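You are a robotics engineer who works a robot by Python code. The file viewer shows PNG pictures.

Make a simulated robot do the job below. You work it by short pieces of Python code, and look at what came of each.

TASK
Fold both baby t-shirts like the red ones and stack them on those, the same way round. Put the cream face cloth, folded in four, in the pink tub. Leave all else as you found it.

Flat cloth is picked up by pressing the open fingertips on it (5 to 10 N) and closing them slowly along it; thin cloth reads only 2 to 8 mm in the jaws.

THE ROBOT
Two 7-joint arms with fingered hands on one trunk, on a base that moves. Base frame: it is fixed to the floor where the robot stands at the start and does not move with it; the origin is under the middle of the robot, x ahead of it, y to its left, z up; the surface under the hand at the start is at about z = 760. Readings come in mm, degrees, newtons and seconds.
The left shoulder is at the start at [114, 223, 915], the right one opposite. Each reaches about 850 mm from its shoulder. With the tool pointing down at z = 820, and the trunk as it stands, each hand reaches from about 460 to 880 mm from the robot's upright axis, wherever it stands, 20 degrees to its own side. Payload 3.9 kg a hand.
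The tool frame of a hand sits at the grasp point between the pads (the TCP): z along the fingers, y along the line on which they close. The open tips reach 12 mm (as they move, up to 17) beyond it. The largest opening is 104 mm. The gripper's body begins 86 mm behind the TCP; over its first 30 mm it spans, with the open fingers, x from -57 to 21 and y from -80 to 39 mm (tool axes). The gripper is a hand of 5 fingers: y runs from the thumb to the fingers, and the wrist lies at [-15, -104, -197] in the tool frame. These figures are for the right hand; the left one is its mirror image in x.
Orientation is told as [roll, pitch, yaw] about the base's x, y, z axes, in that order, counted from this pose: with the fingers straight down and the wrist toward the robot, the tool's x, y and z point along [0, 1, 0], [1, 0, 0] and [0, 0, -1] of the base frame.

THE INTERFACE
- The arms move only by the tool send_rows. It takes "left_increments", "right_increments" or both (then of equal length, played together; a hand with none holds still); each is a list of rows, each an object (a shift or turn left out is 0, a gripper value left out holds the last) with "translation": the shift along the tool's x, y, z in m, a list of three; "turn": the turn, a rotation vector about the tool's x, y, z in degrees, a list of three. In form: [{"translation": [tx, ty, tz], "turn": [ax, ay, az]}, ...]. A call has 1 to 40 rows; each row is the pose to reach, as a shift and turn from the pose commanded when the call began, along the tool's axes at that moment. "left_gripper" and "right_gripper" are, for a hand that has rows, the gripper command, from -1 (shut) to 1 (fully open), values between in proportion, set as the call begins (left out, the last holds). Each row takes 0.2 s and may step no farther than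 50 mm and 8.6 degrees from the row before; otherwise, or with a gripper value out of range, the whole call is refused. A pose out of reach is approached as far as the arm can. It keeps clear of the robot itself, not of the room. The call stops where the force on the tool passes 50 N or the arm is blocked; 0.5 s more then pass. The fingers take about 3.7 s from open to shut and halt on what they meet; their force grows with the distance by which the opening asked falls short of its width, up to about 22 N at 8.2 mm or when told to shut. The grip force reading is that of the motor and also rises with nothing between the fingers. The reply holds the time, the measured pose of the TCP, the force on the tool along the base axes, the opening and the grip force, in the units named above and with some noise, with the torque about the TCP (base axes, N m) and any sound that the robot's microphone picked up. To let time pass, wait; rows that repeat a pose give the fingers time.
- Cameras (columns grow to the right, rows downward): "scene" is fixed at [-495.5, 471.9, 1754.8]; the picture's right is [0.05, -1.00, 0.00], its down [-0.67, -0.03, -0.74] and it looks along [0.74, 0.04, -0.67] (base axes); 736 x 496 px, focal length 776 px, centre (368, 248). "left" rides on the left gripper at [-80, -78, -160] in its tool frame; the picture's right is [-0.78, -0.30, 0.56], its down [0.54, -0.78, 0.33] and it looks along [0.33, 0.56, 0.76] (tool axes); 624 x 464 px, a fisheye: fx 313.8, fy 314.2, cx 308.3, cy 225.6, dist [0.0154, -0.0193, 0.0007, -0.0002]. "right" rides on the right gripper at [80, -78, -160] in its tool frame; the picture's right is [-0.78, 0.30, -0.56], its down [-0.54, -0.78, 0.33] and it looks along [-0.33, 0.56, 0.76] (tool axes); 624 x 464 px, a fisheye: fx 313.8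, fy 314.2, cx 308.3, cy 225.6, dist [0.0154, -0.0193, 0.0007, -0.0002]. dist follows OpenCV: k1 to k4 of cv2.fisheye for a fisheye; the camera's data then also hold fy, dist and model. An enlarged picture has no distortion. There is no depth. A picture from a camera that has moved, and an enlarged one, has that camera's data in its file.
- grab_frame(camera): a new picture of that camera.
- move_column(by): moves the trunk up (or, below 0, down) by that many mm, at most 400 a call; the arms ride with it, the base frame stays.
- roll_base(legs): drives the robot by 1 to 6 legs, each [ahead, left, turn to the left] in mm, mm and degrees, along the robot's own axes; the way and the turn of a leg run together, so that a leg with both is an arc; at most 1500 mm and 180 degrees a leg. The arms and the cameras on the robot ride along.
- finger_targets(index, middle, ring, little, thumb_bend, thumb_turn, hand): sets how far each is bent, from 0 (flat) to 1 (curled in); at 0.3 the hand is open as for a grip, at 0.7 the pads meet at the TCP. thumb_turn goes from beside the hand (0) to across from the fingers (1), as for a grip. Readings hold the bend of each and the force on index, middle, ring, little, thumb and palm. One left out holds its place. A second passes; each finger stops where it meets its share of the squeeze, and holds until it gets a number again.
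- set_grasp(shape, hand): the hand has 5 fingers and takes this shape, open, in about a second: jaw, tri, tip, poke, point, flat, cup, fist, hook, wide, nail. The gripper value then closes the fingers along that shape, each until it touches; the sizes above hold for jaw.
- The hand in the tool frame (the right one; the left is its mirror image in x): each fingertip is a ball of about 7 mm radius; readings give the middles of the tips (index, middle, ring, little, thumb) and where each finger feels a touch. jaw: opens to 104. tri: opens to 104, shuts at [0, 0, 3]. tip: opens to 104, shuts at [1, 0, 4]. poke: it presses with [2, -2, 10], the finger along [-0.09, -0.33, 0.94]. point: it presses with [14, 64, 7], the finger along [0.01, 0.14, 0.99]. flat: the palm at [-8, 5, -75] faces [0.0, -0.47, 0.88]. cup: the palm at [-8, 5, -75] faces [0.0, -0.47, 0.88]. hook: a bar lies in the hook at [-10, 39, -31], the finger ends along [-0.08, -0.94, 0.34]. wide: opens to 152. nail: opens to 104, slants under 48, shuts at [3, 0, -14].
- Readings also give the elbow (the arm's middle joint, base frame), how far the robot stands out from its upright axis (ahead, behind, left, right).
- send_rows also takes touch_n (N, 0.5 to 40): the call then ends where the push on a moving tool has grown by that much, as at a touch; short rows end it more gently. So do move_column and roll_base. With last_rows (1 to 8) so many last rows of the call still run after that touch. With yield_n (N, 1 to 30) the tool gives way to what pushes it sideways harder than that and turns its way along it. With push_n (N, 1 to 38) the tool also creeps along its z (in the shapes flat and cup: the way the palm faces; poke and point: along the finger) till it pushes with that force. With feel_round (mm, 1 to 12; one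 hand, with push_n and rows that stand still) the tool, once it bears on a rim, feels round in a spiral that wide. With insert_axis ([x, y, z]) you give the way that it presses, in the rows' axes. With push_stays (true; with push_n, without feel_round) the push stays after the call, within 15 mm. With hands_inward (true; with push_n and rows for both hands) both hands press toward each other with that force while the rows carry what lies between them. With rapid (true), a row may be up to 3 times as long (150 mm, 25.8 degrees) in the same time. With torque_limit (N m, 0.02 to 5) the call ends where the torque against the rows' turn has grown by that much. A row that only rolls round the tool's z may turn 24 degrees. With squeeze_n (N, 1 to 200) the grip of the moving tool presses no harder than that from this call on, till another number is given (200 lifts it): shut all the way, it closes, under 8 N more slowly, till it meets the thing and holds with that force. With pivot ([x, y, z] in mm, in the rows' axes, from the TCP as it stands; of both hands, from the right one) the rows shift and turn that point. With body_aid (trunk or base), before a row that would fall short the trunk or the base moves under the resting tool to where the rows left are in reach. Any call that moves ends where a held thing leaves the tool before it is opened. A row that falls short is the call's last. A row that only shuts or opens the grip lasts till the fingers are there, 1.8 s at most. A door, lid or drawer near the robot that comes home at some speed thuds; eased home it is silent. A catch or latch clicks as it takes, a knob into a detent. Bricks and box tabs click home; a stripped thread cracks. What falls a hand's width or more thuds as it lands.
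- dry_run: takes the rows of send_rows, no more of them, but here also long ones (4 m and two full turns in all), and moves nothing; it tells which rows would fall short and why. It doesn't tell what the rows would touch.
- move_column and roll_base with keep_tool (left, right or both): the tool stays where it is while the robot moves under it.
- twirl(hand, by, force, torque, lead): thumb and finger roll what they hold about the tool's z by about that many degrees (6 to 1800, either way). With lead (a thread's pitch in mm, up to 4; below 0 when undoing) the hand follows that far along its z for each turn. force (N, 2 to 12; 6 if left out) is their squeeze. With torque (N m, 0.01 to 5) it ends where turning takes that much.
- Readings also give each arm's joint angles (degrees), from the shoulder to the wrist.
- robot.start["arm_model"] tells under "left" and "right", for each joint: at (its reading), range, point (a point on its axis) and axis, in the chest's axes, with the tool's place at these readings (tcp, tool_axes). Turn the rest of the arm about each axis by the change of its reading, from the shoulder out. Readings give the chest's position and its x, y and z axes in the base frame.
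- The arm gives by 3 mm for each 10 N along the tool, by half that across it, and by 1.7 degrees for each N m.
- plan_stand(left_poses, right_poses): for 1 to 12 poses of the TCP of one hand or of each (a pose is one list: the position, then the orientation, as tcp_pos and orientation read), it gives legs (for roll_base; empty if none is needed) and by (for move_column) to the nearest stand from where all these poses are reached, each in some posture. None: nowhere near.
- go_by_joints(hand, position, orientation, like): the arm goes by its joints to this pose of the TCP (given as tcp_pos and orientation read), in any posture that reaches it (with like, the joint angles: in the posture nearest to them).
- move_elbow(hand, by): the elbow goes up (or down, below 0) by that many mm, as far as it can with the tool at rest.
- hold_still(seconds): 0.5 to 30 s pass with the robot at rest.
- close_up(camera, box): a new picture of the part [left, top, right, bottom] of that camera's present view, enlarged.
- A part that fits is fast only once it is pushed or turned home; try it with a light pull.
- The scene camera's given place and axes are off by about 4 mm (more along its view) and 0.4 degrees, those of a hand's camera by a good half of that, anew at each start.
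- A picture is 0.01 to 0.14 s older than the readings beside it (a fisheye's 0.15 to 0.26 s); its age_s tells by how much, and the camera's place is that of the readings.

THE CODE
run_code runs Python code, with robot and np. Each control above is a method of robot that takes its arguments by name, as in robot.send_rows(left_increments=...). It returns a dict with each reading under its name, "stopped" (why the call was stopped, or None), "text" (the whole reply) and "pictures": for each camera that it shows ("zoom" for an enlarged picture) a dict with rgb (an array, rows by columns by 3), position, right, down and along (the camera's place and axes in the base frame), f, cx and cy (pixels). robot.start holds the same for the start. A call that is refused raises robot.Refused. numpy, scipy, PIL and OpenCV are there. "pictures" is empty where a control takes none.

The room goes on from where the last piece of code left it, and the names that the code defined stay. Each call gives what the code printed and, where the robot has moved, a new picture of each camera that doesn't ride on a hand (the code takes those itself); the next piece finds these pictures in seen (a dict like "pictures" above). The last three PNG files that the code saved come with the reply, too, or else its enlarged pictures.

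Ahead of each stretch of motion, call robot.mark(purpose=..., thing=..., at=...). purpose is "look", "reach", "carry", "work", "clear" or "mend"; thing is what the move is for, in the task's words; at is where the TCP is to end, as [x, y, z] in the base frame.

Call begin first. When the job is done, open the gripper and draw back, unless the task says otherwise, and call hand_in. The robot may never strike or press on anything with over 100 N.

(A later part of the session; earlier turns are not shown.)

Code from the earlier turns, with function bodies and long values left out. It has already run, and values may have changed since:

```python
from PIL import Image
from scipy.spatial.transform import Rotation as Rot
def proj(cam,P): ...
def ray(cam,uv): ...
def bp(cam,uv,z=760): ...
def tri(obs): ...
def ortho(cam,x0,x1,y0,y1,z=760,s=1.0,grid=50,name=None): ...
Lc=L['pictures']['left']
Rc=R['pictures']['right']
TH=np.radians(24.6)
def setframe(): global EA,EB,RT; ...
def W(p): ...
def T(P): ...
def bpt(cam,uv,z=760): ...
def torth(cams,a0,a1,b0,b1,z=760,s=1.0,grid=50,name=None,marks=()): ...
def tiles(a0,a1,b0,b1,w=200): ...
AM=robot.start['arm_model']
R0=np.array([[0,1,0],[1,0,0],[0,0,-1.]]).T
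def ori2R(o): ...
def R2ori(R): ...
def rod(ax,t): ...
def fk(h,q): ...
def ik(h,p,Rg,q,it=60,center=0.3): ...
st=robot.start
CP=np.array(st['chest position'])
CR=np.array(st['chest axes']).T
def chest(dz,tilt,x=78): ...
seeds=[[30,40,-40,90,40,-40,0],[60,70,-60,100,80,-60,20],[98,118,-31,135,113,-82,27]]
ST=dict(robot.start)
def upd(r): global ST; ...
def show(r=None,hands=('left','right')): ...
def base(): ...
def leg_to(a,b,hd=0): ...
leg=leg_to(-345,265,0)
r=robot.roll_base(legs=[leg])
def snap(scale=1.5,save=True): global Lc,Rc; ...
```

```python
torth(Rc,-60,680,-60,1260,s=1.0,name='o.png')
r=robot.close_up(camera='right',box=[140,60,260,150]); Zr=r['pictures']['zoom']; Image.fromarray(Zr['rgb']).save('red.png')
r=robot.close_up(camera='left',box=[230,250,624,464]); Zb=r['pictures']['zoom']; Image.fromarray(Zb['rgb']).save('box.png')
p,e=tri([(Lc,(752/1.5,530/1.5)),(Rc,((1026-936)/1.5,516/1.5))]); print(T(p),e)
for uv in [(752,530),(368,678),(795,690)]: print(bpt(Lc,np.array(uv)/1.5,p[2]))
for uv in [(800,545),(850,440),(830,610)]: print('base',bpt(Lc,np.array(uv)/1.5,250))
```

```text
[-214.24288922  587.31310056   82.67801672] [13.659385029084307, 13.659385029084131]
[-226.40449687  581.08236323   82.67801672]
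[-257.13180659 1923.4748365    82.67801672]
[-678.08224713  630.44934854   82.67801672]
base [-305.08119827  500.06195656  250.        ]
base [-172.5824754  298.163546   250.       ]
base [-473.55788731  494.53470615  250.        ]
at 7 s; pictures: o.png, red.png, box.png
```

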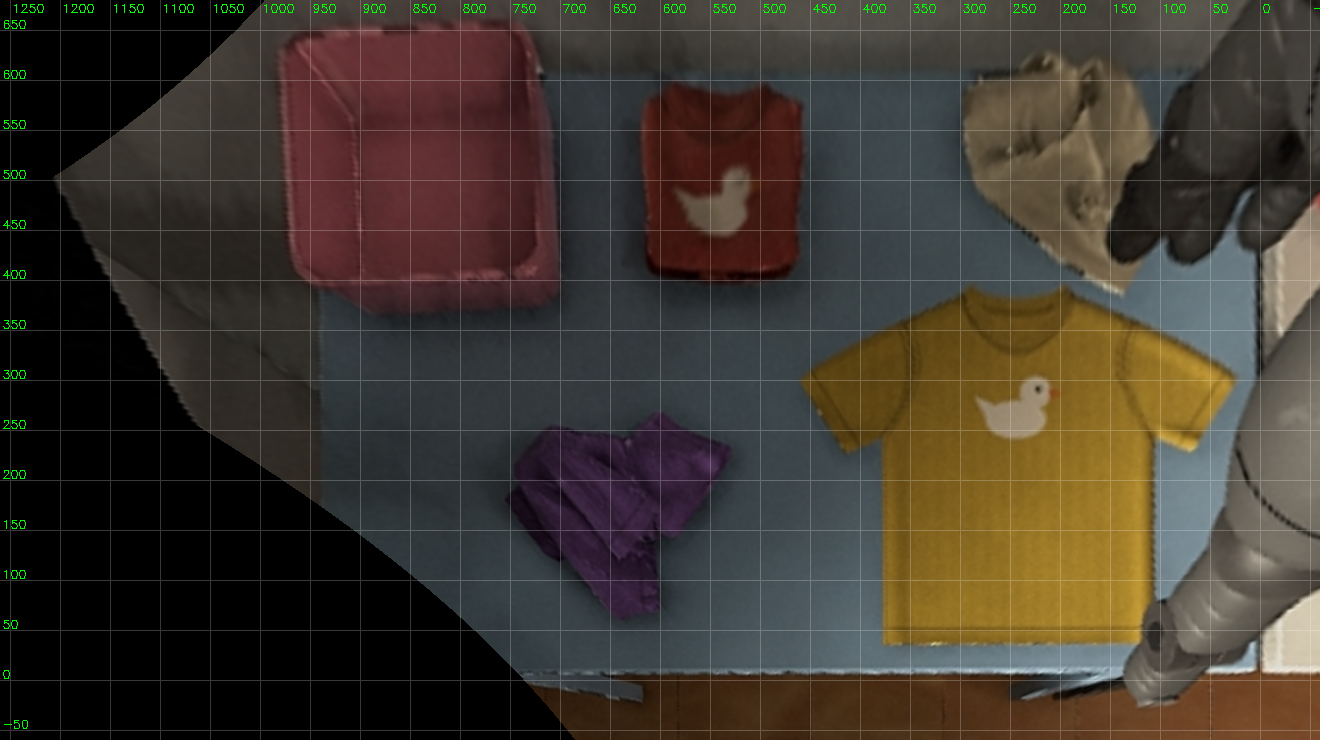

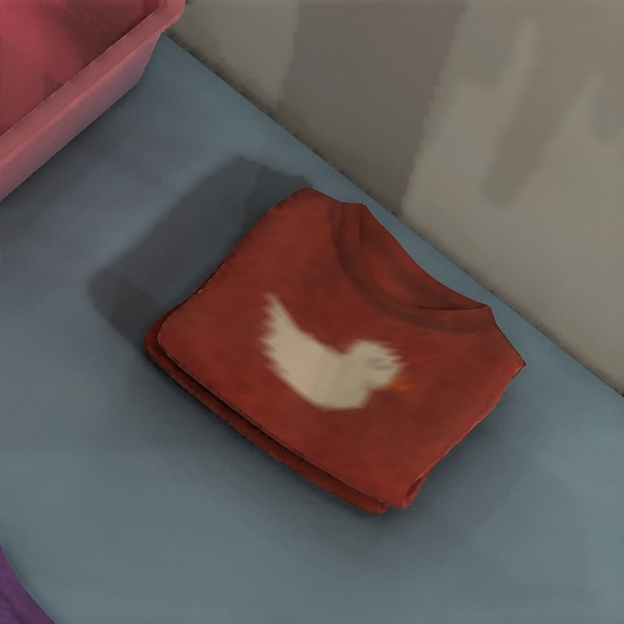

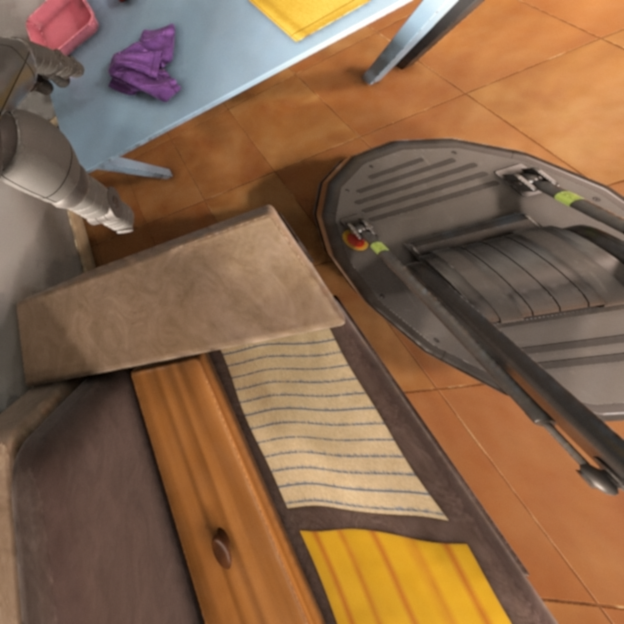

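```python
r=robot.close_up(camera='right',box=[0,310,150,460]); Zb2=r['pictures']['zoom']; Image.fromarray(Zb2['rgb']).save('box2.png')
for uv in [(270,207),(345,322),(25,385),(18,300),(132,372),(205,355)]:
    print(uv,[bpt(Zb,uv,z).round().tolist() for z in (0,300,600,900)])
print(T(Zb['position']),T(Zb2['position']))
```

```text
(270, 207) [[-227.0, 587.0, 0.0], [-217.0, 583.0, 300.0], [-206.0, 579.0, 600.0], [-196.0, 575.0, 900.0]]
(345, 322) [[-570.0, 595.0, 0.0], [-482.0, 589.0, 300.0], [-394.0, 583.0, 600.0], [-307.0, 578.0, 900.0]]
(25, 385) [[-571.0, 2032.0, 0.0], [-483.0, 1702.0, 300.0], [-395.0, 1372.0, 600.0], [-307.0, 1042.0, 900.0]]
(18, 300) [[-235.0, 2007.0, 0.0], [-223.0, 1683.0, 300.0], [-211.0, 1358.0, 600.0], [-199.0, 1034.0, 900.0]]
(132, 372) [[-593.0, 1404.0, 0.0], [-500.0, 1216.0, 300.0], [-407.0, 1027.0, 600.0], [-314.0, 839.0, 900.0]]
(205, 355) [[-584.0, 1074.0, 0.0], [-493.0, 960.0, 300.0], [-402.0, 846.0, 600.0], [-311.0, 733.0, 900.0]]
[-181.03589443  569.5569725  1329.4       ] [ -65.44938295  406.43493732 1365.8       ]
at 7 s; pictures: box2.png
```

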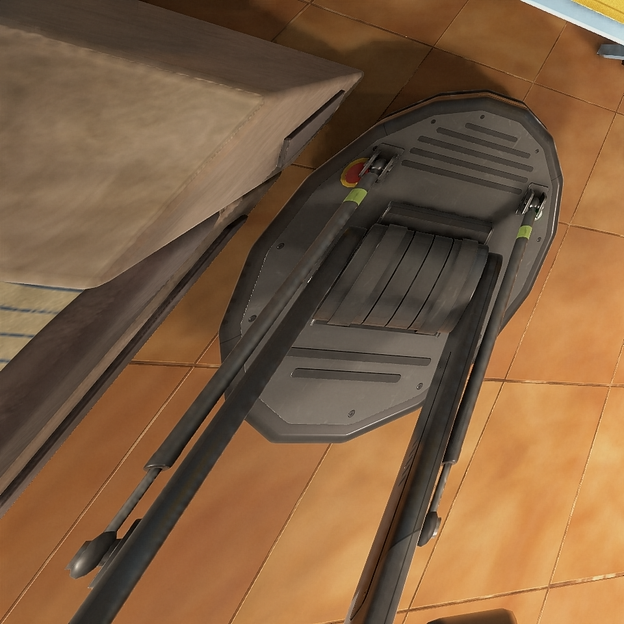

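```python
for a,b in [((270,207),(263,96)),((345,322),(100,287))]:
    p,e=tri([(Zb,a),(Zb2,b)]); print(T(p).round(),np.round(e,1))
C0=tiles(-50,650,-50,800)
torth(C0,-20,620,-20,820,s=1.6,name='o.png')
Zs=robot.close_up(camera='scene',box=[90,200,230,320])['pictures']['zoom']
for n,a,b in [('collarL',(224,134),(361,204)),('collarR',(410,92),(492,308)),('shoulderR',(493,98),(526,366)),('foldR',(556,306),(405,507)),('foldL',(238,394),(160,355)),('lowR',(540,340),(384,514)),('lowL',(222,420),(147,352)),('beak',(445,213),(410,388))]:
    p,e=tri([(Zs,a),(Zr,b)]); print(n,T(p).round(),np.round(e,1))
Zy=robot.close_up(camera='right',box=[140,160,350,370])['pictures']['zoom']; Image.fromarray(Zy['rgb']).save('y1.png')
Zy2=robot.close_up(camera='scene',box=[205,230,505,435])['pictures']['zoom']; Image.fromarray(Zy2['rgb']).save('y2.png')
```

```text
[-202.  582.  613.] [5.2 5.2]
[-408.  587.  533.] [6. 6.]
collarL [537. 568. 807.] [6.7 6.7]
collarR [553. 483. 792.] [6.9 6.9]
shoulderR [535. 449. 791.] [6.1 6.1]
foldR [404. 453. 773.] [7.3 7.3]
foldL [385. 589. 785.] [3.8 3.8]
lowR [411. 462. 748.] [6.9 6.9]
lowL [396. 600. 764.] [5.5 5.5]
beak [452. 487. 801.] [7. 7.]
at 7 s; pictures: o.png, y1.png, y2.png
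```

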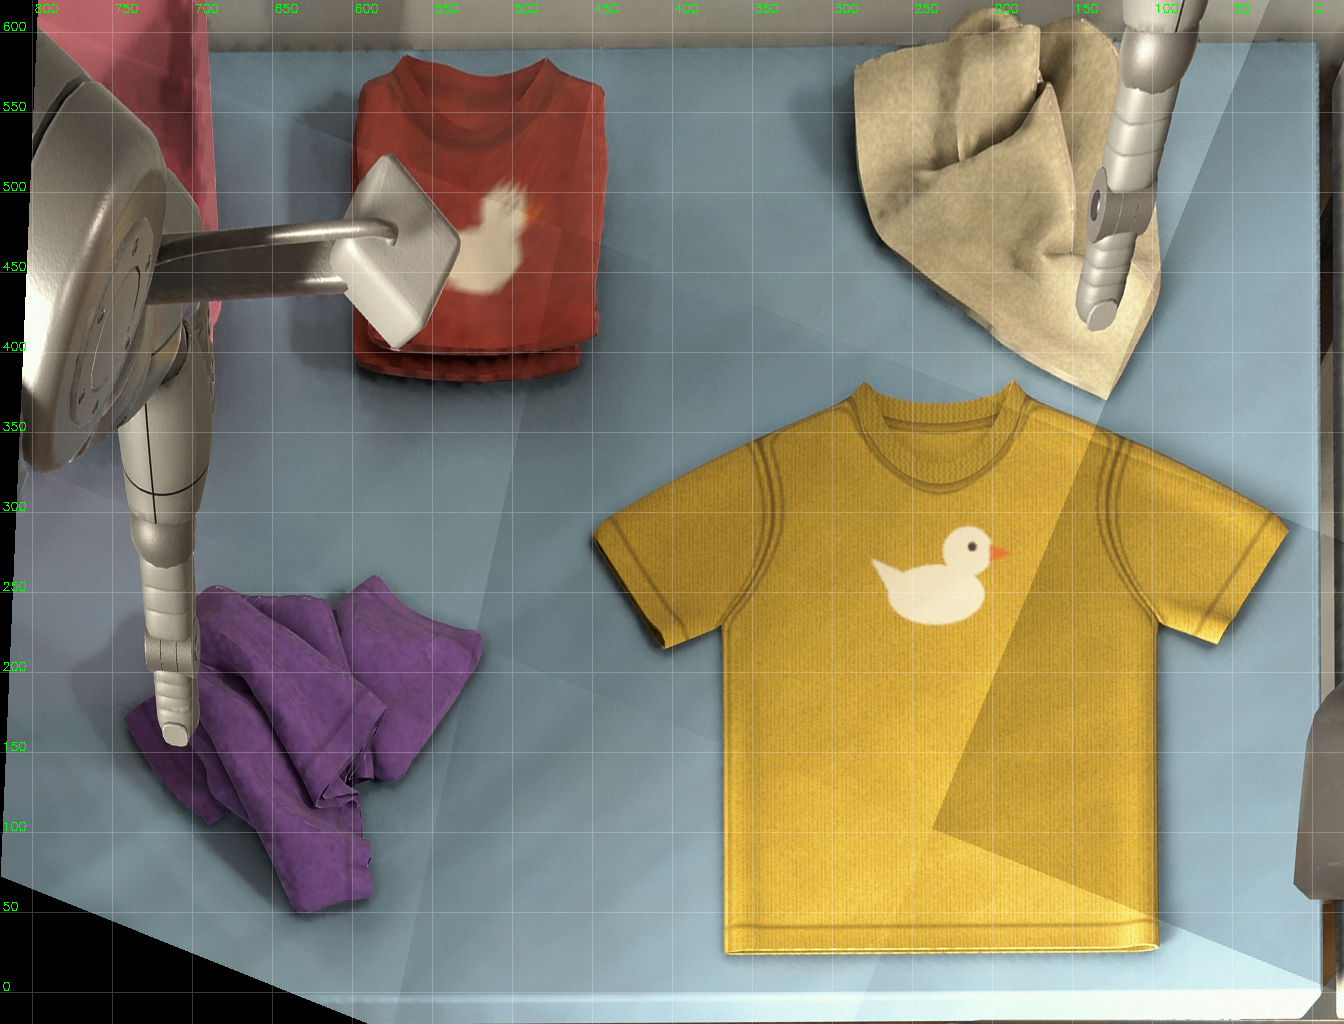

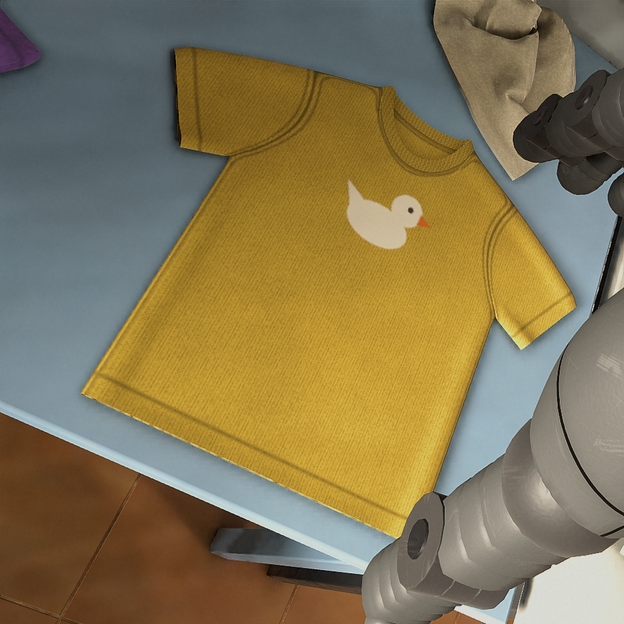

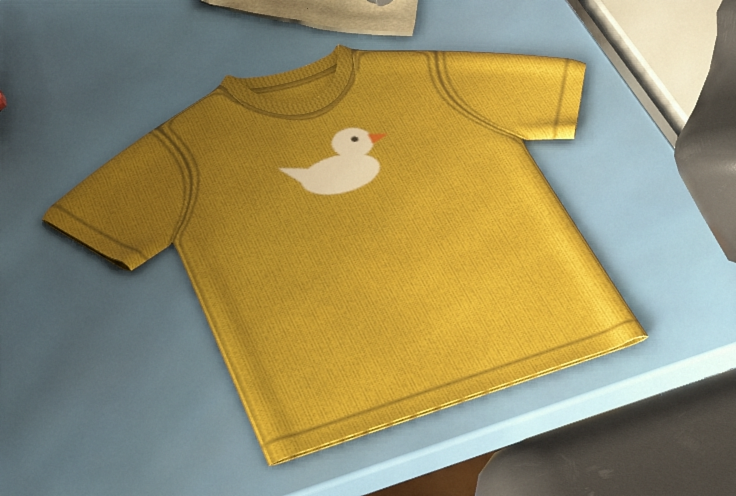

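```python
from scipy.interpolate import PchipInterpolator, CubicSpline
from scipy.spatial.transform import Slerp
def cur(h):
    return np.r_[T(ST[h+'_tcp_pos']),R2ori(RT.T@ori2R(ST[h+'_orientation']))]
def PR(p): return W(p[:3]),RT@ori2R(p[3:6])
def rows_of(h,poses):
    p0=np.array(ST[h+'_tcp_pos']); Rr=ori2R(ST[h+'_orientation']); out=[]
    for p in poses:
        P,R=PR(p)
        out.append({'translation':(Rr.T@(P-p0)/1000).tolist(),'turn':Rot.from_matrix(Rr.T@R).as_rotvec(degrees=True).tolist()})
    return out
def plan(left=None,right=None,step=40,rstep=7.5,ease=True,n=None):
    paths={}
    for h,w in (('left',left),('right',right)):
        if w is None: continue
        c=cur(h); pts=[c]
        for p in w:
            p=list(p); p=p+list(pts[-1][len(p):]); pts.append(np.array(p,float))
        paths[h]=np.array(pts)
    # common parameter
    ks={len(v) for v in paths.values()}
    def seg(v):
        Rs=Rot.from_euler('xyz',v[:,3:],degrees=True)
        return np.maximum(np.maximum(np.linalg.norm(np.diff(v[:,:3],axis=0),axis=1)/step,np.degrees((Rs[:-1].inv()*Rs[1:]).magnitude())/rstep),1e-3)
    if len(ks)==1:
        d=np.max([seg(v) for v in paths.values()],axis=0); us={h:np.r_[0,np.cumsum(d)]/d.sum() for h in paths}; tot=d.sum()
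    else:
        us={h:np.r_[0,np.cumsum(seg(v))]/seg(v).sum() for h,v in paths.items()}; tot=max(seg(v).sum() for v in paths.values())
    N=n or max(1,int(np.ceil(tot)))
    while True:
        t=np.arange(1,N+1)/N
        if ease and N>3:
            e=min(2.0/N,0.3); tt=np.linspace(0,1,1001); v=np.minimum(1,np.minimum(tt,1-tt)/e*0.8+0.2); s=np.cumsum(v); s=(s-s[0])/(s[-1]-s[0]); t=np.interp(t,tt,s)
        out={h:PchipInterpolator(us[h],v)(t) for h,v in paths.items()}
        m=max(seg(np.vstack([paths[h][0],o])).max() for h,o in out.items())
        if m<=1.05 or n: break
        N+=1
    return out
def gv(w): return float(np.clip(w/52-1,-1,1))
def dry(out):
    kw={h+'_increments':rows_of(h,o) for h,o in out.items()}
    r=robot.dry_run(**kw); return r['text']
def run(out,lw=None,rw=None,quiet=False,**kw):
    N=len(next(iter(out.values()))); r=None
    chunks=[(0,N)] if N<=40 else [(0,N//2),(N//2,N)]
    for i,j in chunks:
        k={h+'_increments':rows_of(h,o[i:j]) for h,o in out.items()}
        if lw is not None: k['left_gripper']=gv(lw)
        if rw is not None: k['right_gripper']=gv(rw)
        r=robot.send_rows(**k,**kw); upd(r)
        if r['stopped']: break
    if not quiet: show(hands=tuple(out))
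    return r
def mark(purpose,thing,p): robot.mark(purpose=purpose,thing=thing,at=[float(x) for x in W(p[:3])])
YS='yellow baby t-shirt'
mark('reach',YS,[315,363,810])
r=robot.roll_base(legs=[[75,0,0]]); upd(r); print(base())
P=plan(left=[[315,363,815,0,0,0]],right=[[315,113,815,0,0,0]])
print(len(P['left']),dry(P))
```

```text
[-349.92186414  267.21964561   -0.4       ]
16 every row is in reach
left fingertips at the last pose, as now bent (base frame): [[529.0, 723.0, 813.0], [522.0, 739.0, 812.0], [516.0, 754.0, 816.0], [507.0, 767.0, 835.0], [420.0, 679.0, 814.0]]
right fingertips at the last pose, as now bent (base frame): [[628.0, 506.0, 813.0], [636.0, 491.0, 812.0], [643.0, 476.0, 816.0], [647.0, 461.0, 835.0], [524.0, 452.0, 814.0]]
at 9 s; pictures: scene
```

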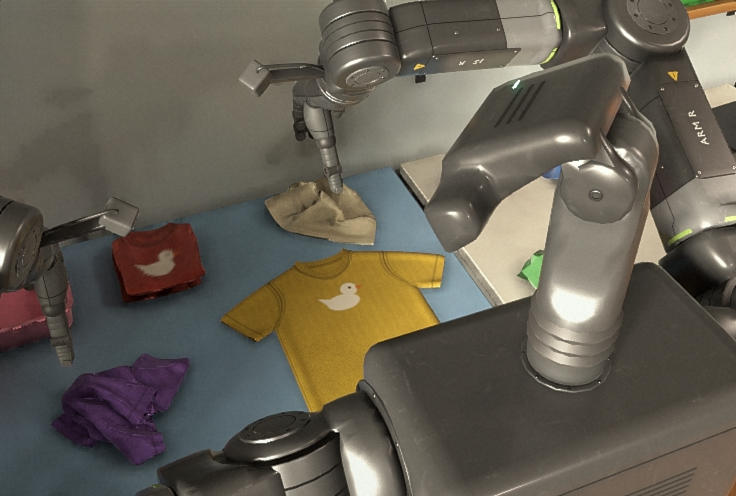

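```python
snap(save=False); Lhi,Rhi=Lc,Rc
r=run(P,lw=56,rw=56); print(ST['left_fingertips'],ST['right_fingertips'],ST['left_elbow'],ST['right_elbow'])
snap()
a=torth(Lc,-20,480,-20,520,s=1.4); b=torth(Rc,-20,480,-20,520,s=1.4); Image.fromarray(np.concatenate([a,b],1)).save('o.png')
```

```text
t 13.0 stopped None
left tab [315.3 361.1 816.4] ori [ 0.  -0.1 -0.2] F [0.0, -0.2, 0.1] w 55.8 gf 0.1 ff [0.0, 0.0, 0.0, 0.0, 0.0, 0.0] q [57, 9, -54, 52, 24, -58, 39]
right tab [314.7 110.9 814.9] ori [-0.2  0.1 -0.2] F [0.0, 0.1, -0.3] w 55.8 gf 0.1 ff [0.1, 0.1, 0.1, 0.0, 0.1, 0.0] q [78, 20, -106, 54, -122, 40, -123]
[[-5.5, 35.1, 4.2], [9.9, 35.1, 3.7], [26.6, 36.3, 0.3], [43.5, 36.6, -11.7], [0.4, -36.2, 2.6]] [[6.1, 34.7, 4.3], [-11.1, 34.8, 4.1], [-26.9, 36.0, 0.5], [-43.6, 37.5, -11.5], [0.2, -36.4, 3.7]] [69.0, 699.0, 1036.0] [333.0, 187.0, 1133.0]
at 13 s; pictures: scene, hands.png, o.png
```

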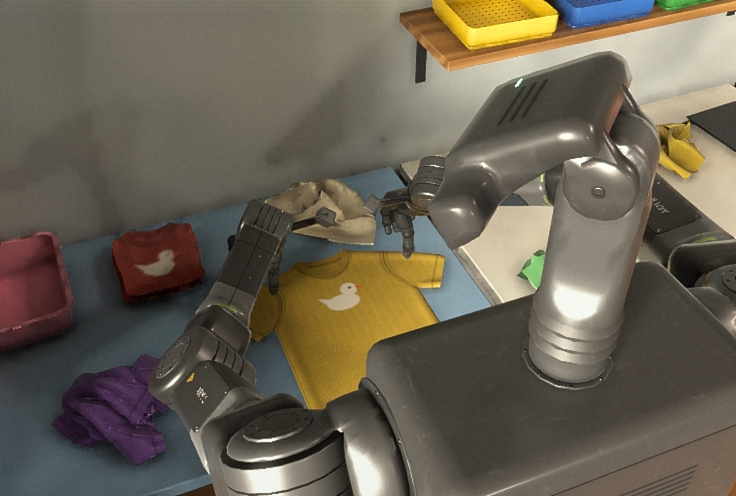

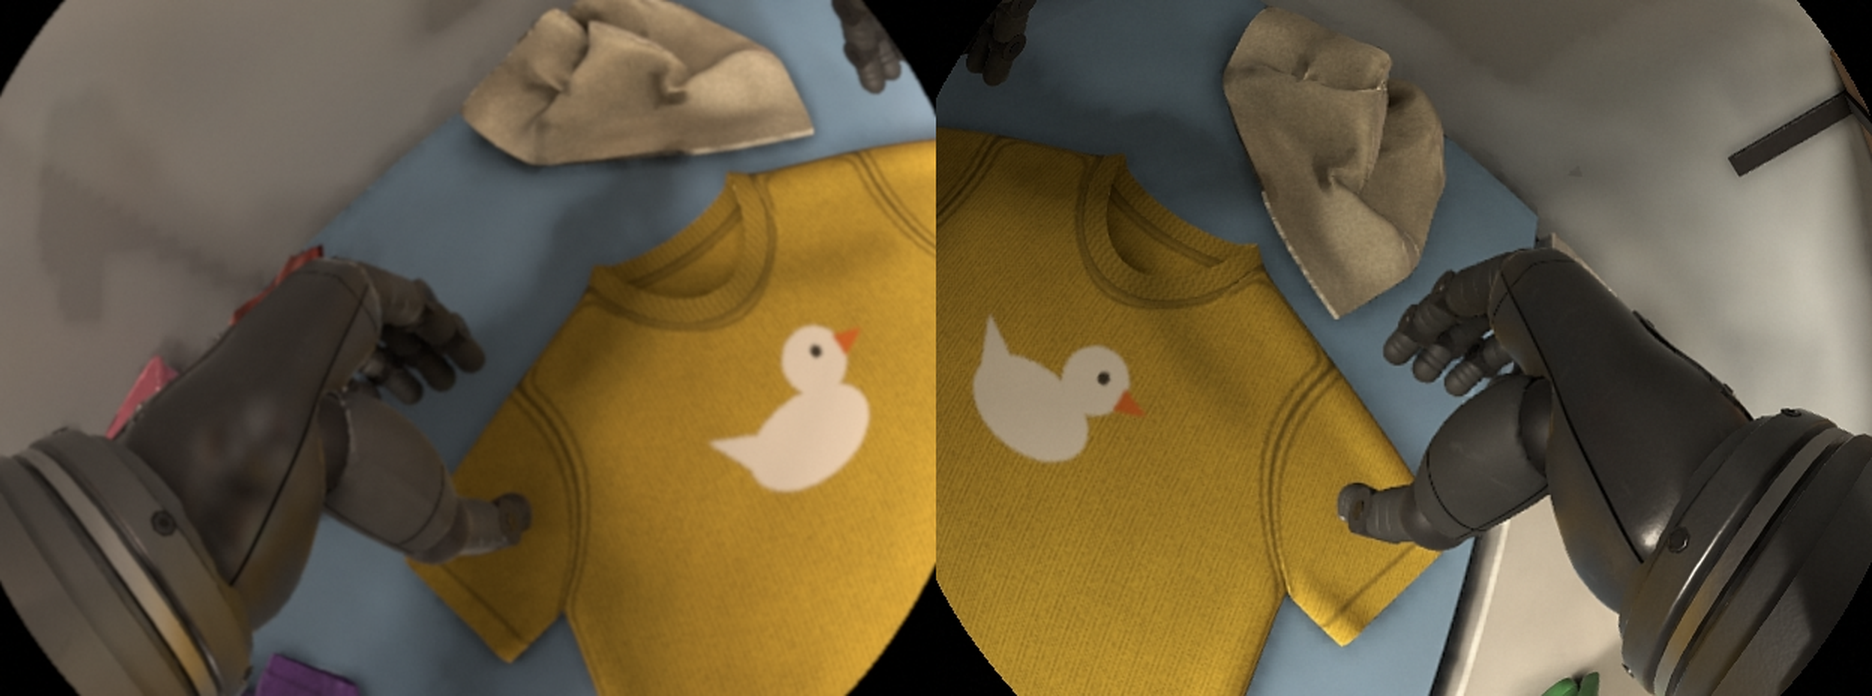

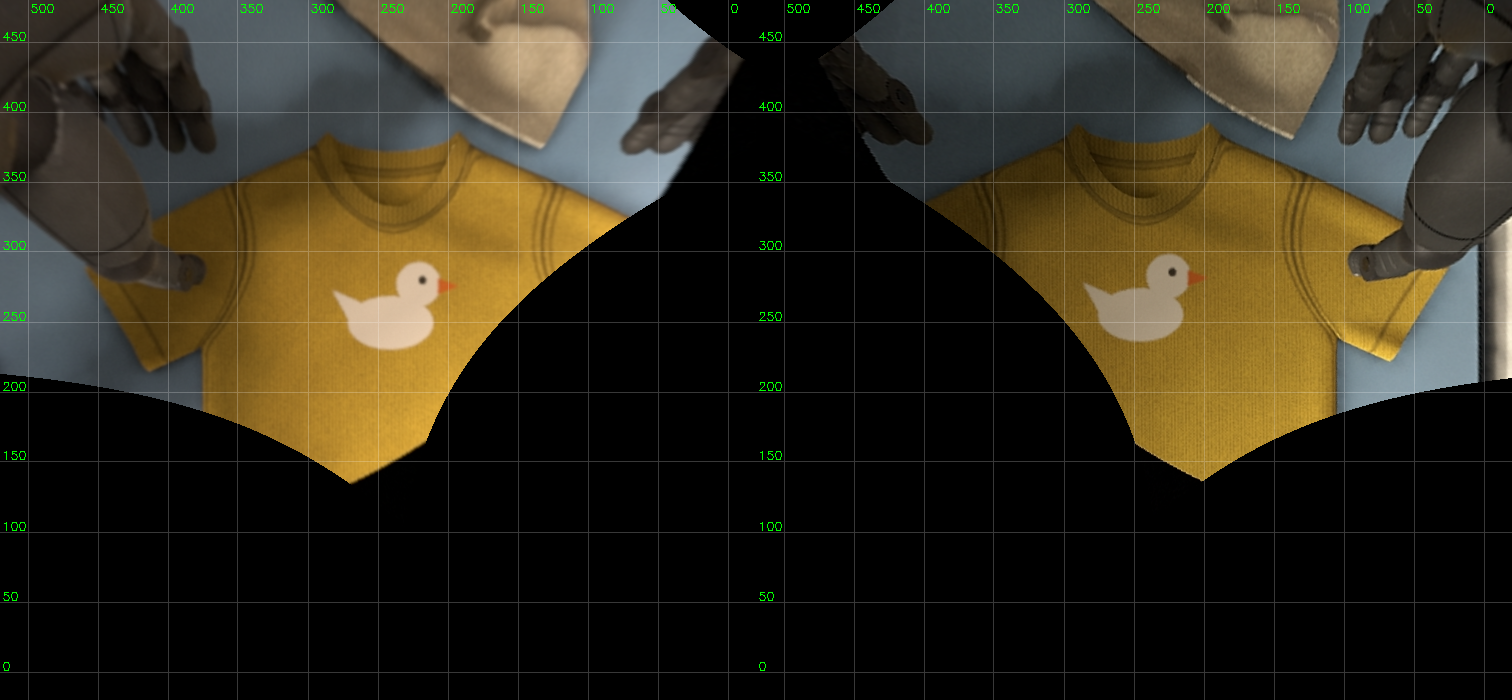

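```python
mark('reach',YS,[310,361,772])
P=plan(left=[[310,361,779]],right=[[312,117,779]],step=20)
r=run(P)
def still(hands,n): return {h:np.array([cur(h)]*n) for h in hands}
def zero_rows(n): return [{'translation':[0,0,0],'turn':[0,0,0]} for i in range(n)]
r=robot.send_rows(left_increments=zero_rows(4),right_increments=zero_rows(4),push_n=7); show(r); print(r['text'][:400])
```

```text
t 14.6 stopped None
left tab [309.8 362.  778.4] ori [ 0.  -0.1 -0.2] F [0.1, -0.1, 0.2] w 55.8 gf 0.0 ff [0.1, 0.0, 0.0, 0.0, 0.0, 0.0] q [55, 8, -55, 47, 23, -53, 39]
right tab [312.1 118.4 779.5] ori [-0.2  0.2 -0.2] F [0.0, -0.2, -0.1] w 55.8 gf 0.1 ff [0.0, 0.0, 0.0, 0.0, 0.0, 0.0] q [74, 16, -106, 49, -123, 37, -123]
t 15.7 stopped None
left tab [309.9 361.3 772.8] ori [-0.1 -0.1 -0.2] F [-0.2, 0.4, 7.9] w 55.8 gf 0.0 ff [0.0, 0.1, 0.1, 0.0, 0.0, 0.1] q [55, 7, -55, 45, 23, -51, 38]
right tab [312.  118.7 772.3] ori [-0.2  0.1 -0.2] F [0.1, -0.5, 6.4] w 56.2 gf 0.0 ff [0.0, 0.0, 0.0, 0.0, 0.0, 0.1] q [73, 15, -106, 46, -123, 36, -124]
time: 15.7
left_tcp_pos: [469.4, 701.5, 772.8]
left_orientation: [-0.1, -0.1, 24.4]
left_ft_force: [-0.2, 0.4, 7.9]
left_mean force: [0.19, -0.01, 3.04]
left_wrist_torque: [-0.03, 0.17, 0.03]
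left_grip_width: 55.8
left_gripper_force: 0.0
left_shape: jaw
left_bend: [0.48, 0.49, 0.48, 0.49, 0.49, 1.0]
left_finger forces: [0.0, 0.1, 0.1, 0.0, 0.0, 0.1]
left_fingertips: [[-5.5, 35.1, 4.2], [9.9, 35.1,
at 16 s; pictures: scene
```

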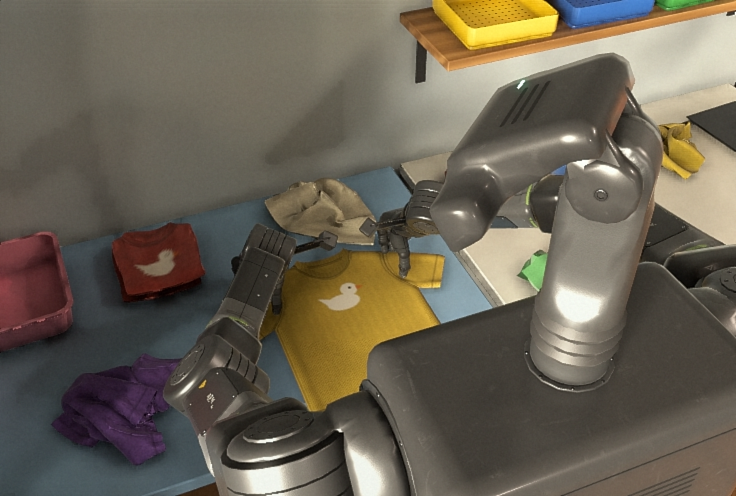

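```python
mark('work',YS,cur('left'))
r=robot.send_rows(left_increments=zero_rows(10),right_increments=zero_rows(10),left_gripper=-1,right_gripper=-1,push_n=7); show(r); print(ST['left_fingertips'],ST['right_fingertips'])
def zoomtcp(h,pt=None,half=70):
    c=robot.grab_frame(camera=h)['pictures'][h]
    u,v=proj(c,np.array(ST[h+'_tcp_pos']) if pt is None else W(pt))
    u=np.clip(u,half,624-half); v=np.clip(v,half,464-half)
    return robot.close_up(camera=h,box=[int(u-half),int(v-half),int(u+half),int(v+half)])['pictures']['zoom']
def ztcp(half=70,name='z.png',hands=('left','right')):
    global ZT
    ZT={h:zoomtcp(h,half=half) for h in hands}
    Image.fromarray(np.concatenate([bright(z['rgb']) for z in ZT.values()],1)).save(name)
def bright(im):
    f=im.astype(float)/255; m=np.percentile(f,99); return (np.clip(f/max(m,0.3),0,1)**0.8*255).astype(np.uint8)
ztcp(); snap()
```

```text
t 20.1 stopped None
left tab [310.  360.5 773.7] ori [-0.2 -0.2 -0.3] F [-0.6, -0.9, 6.8] w 0.0 gf 22.3 ff [0.0, 0.0, 0.0, 0.1, 0.1, 0.1] q [55, 7, -55, 45, 23, -51, 38]
right tab [311.9 119.9 772.4] ori [0.  0.2 0. ] F [-0.9, -0.6, 7.6] w 0.0 gf 22.0 ff [0.0, 0.0, 0.0, 0.0, 0.0, 0.0] q [73, 15, -106, 46, -122, 36, -124]
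[[-7.0, 2.3, 3.9], [11.6, 1.8, 5.0], [27.4, 0.2, 0.7], [43.3, 2.0, -11.4], [0.4, -13.7, 4.7]] [[5.8, 2.0, 4.8], [-11.4, 2.0, 4.2], [-27.0, 0.2, 1.3], [-43.1, 1.3, -12.3], [0.6, -13.4, 3.6]]
at 20 s; pictures: scene, z.png, hands.png
```

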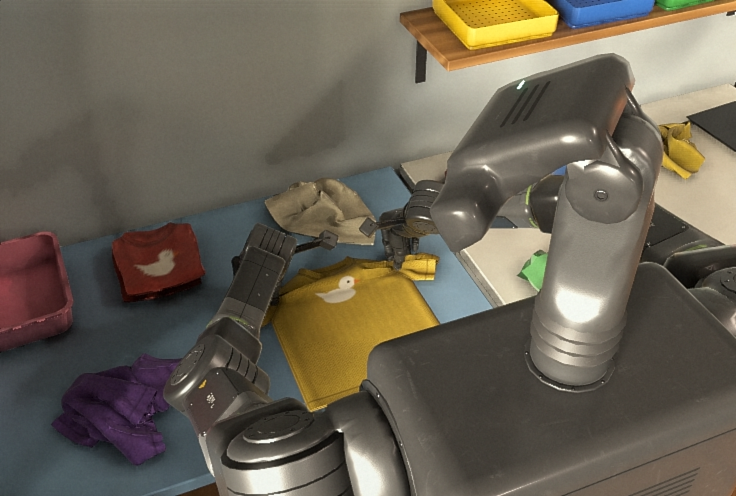

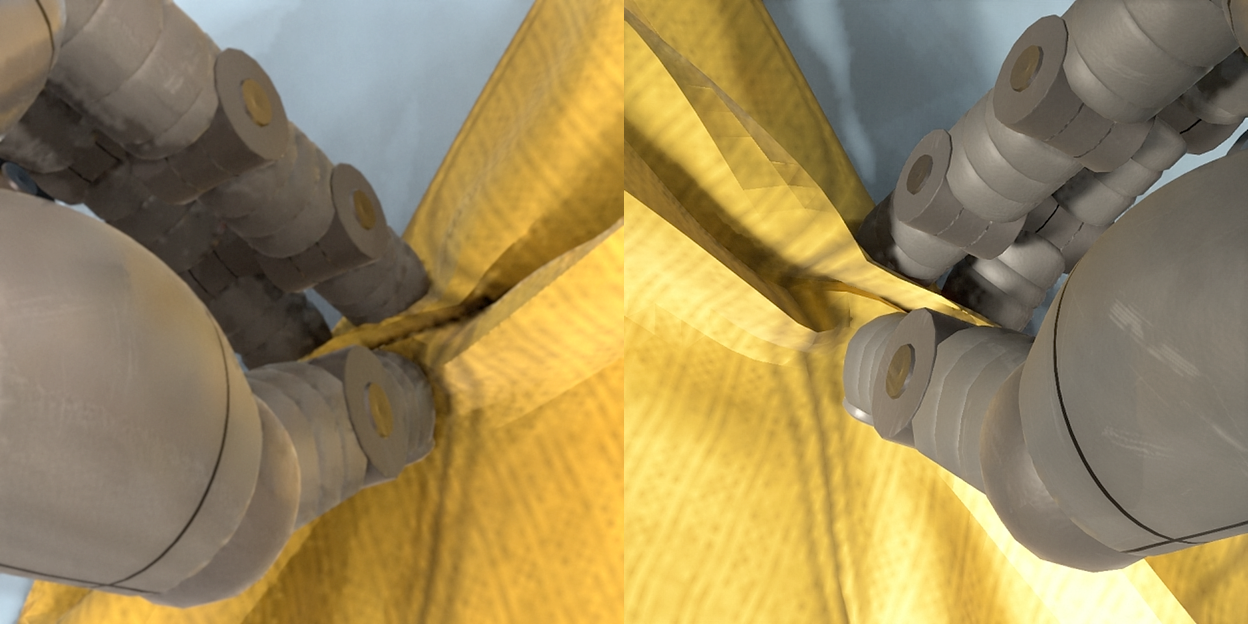

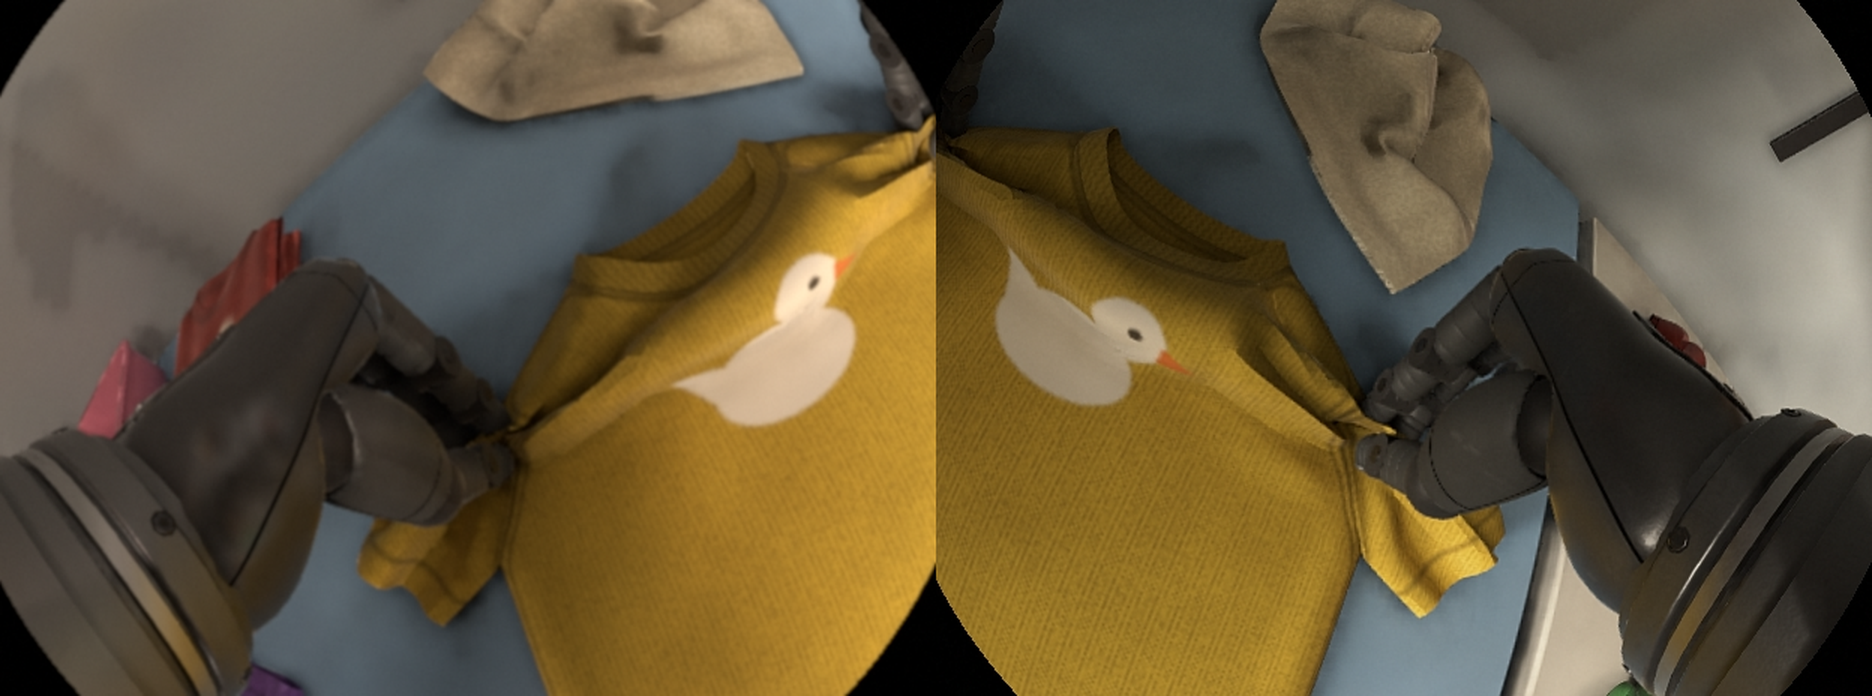

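```python
mark('work',YS,[380,430,1055])
P=plan(left=[[312,364,830],[335,400,960],[380,429,1055]],right=[[312,120,830],[335,154,960],[380,183,1055]],step=35)
print(dry(P)[:200])
r=run(P); snap()
r=robot.close_up(camera='scene',box=[150,60,510,300]); Image.fromarray(r['pictures']['zoom']['rgb']).save('s.png')
```

```text
every row is in reach
left fingertips at the last pose, as now bent (base frame): [[509.0, 787.0, 1047.0], [501.0, 804.0, 1046.0], [493.0, 817.0, 1050.0], [489.0, 833.0, 1063.0], [492.0, 787.0, 1047.0
t 23.7 stopped None
left tab [ 380.   428.8 1050.2] ori [-0.1 -0.1 -0.2] F [0.3, -0.9, -0.3] w 0.0 gf 22.1 ff [0.1, 0.0, 0.1, 0.0, 0.0, 0.1] q [82, 9, -45, 39, 37, -72, 19]
right tab [ 379.8  181.9 1051.2] ori [-0.1  0.2 -0.2] F [-0.4, 0.6, -0.2] w 0.0 gf 22.1 ff [0.1, 0.1, 0.0, 0.0, 0.0, 0.0] q [96, 2, -94, 29, -102, 60, -149]
at 25 s; pictures: scene, hands.png, s.png
```

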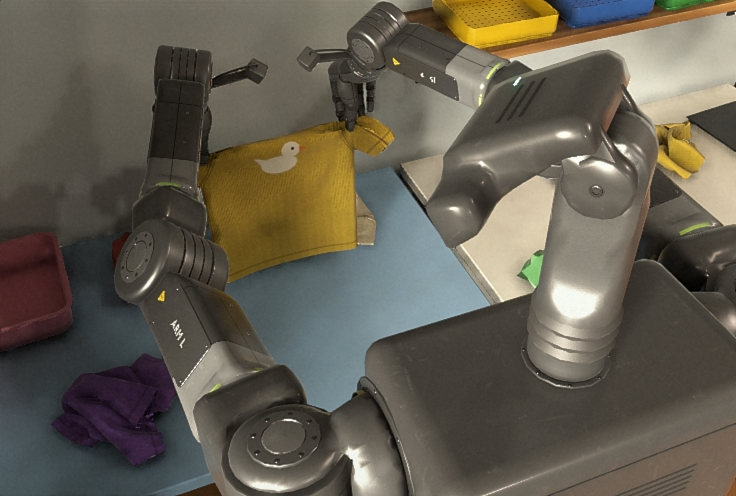

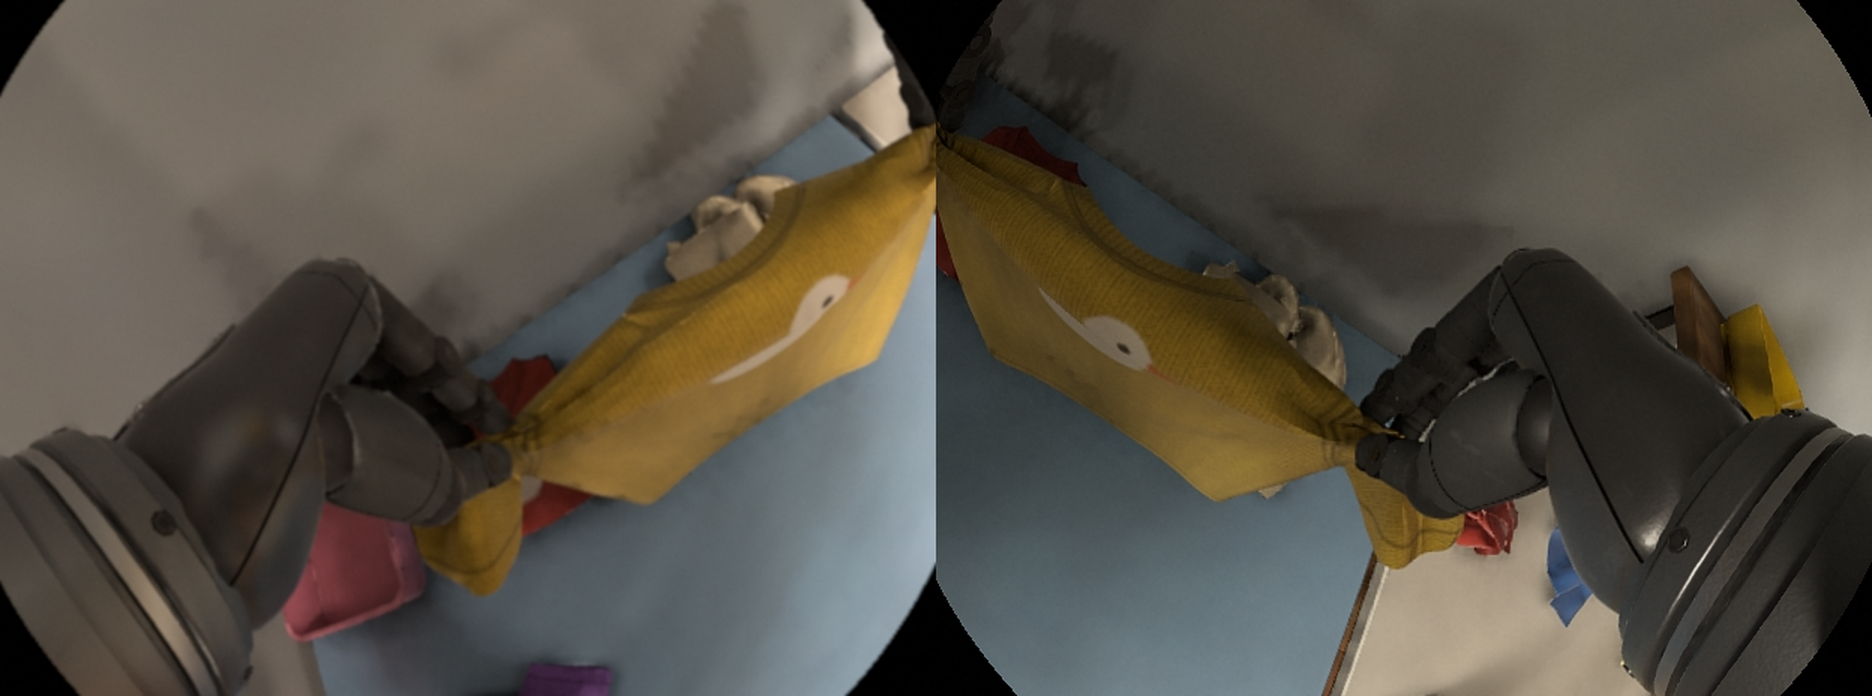

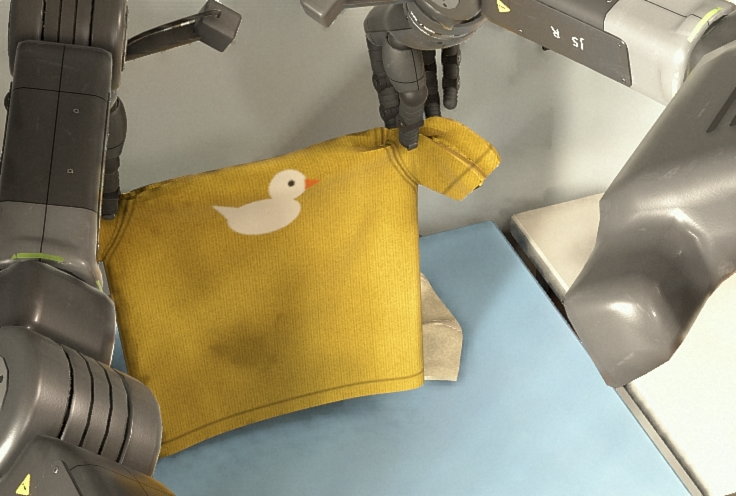

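```python
Zs=r['pictures']['zoom']
def LP(u,v): return (Lc,(u/1.5,v/1.5))
def RP(u,v): return (Rc,((u-936)/1.5,v/1.5))
def tt(*o):
    p,e=tri(o); print(T(p).round(),np.round(e,1)); return T(p)
tt(LP(652,503),RP(993,358),(Zs,(165,456)))
tt(LP(877,361),RP(1218,501),(Zs,(423,388)))
tt(LP(828,301),RP(1122,349),(Zs,(290,183)))
```

```text
[349. 418. 787.] [2.5 4.5 6.4]
[349. 177. 781.] [5.4 7.1 7. ]
[ 350.  284. 1039.] [2.3 5.6 3.8]
at 25 s; pictures: none, as the robot has not moved
```

```python
path=[[400,1033],[350,997],[240,895],[145,805],[116,782]]
mark('work',YS,[116,429,782])
P=plan(left=[[a,429,z] for a,z in path],right=[[a,182,z] for a,z in path],step=25)
print(dry(P)[:60])
r=run(P); snap()
def top(a0=-60,a1=480,b0=40,b1=580,s=1.4,z=762,name='o.png',cams=None):
    ims=[bright(torth(c,a0,a1,b0,b1,s=s,z=z)) for c in (cams or (Lc,Rc))]; Image.fromarray(np.concatenate(ims,1)).save(name)
def szoom(box,name='s.png'):
    global Zs
    Zs=robot.close_up(camera='scene',box=box)['pictures']['zoom']; Image.fromarray(Zs['rgb']).save(name)
szoom([150,200,480,430])
```

```text
right hand would fall short: row 2 (row 2: joint 4 at its en
t 26.7 stopped None
left tab [ 399.6  428.8 1034. ] ori [-0.1  0.  -0.3] F [0.7, -1.4, -0.1] w 0.0 gf 21.7 ff [0.1, 0.0, 0.0, 0.0, 0.1, 0.0] q [86, 4, -44, 23, 37, -65, 14]
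right tab [ 391.5  180.4 1041.2] ori [-0.1  0.3 -0.2] F [-0.4, 1.1, -0.4] w 0.0 gf 22.0 ff [0.1, 0.1, 0.0, 0.0, 0.0, 0.0] q [94, -10, -77, 2, -111, 58, -165]
at 28 s; pictures: scene, hands.png, s.png
```

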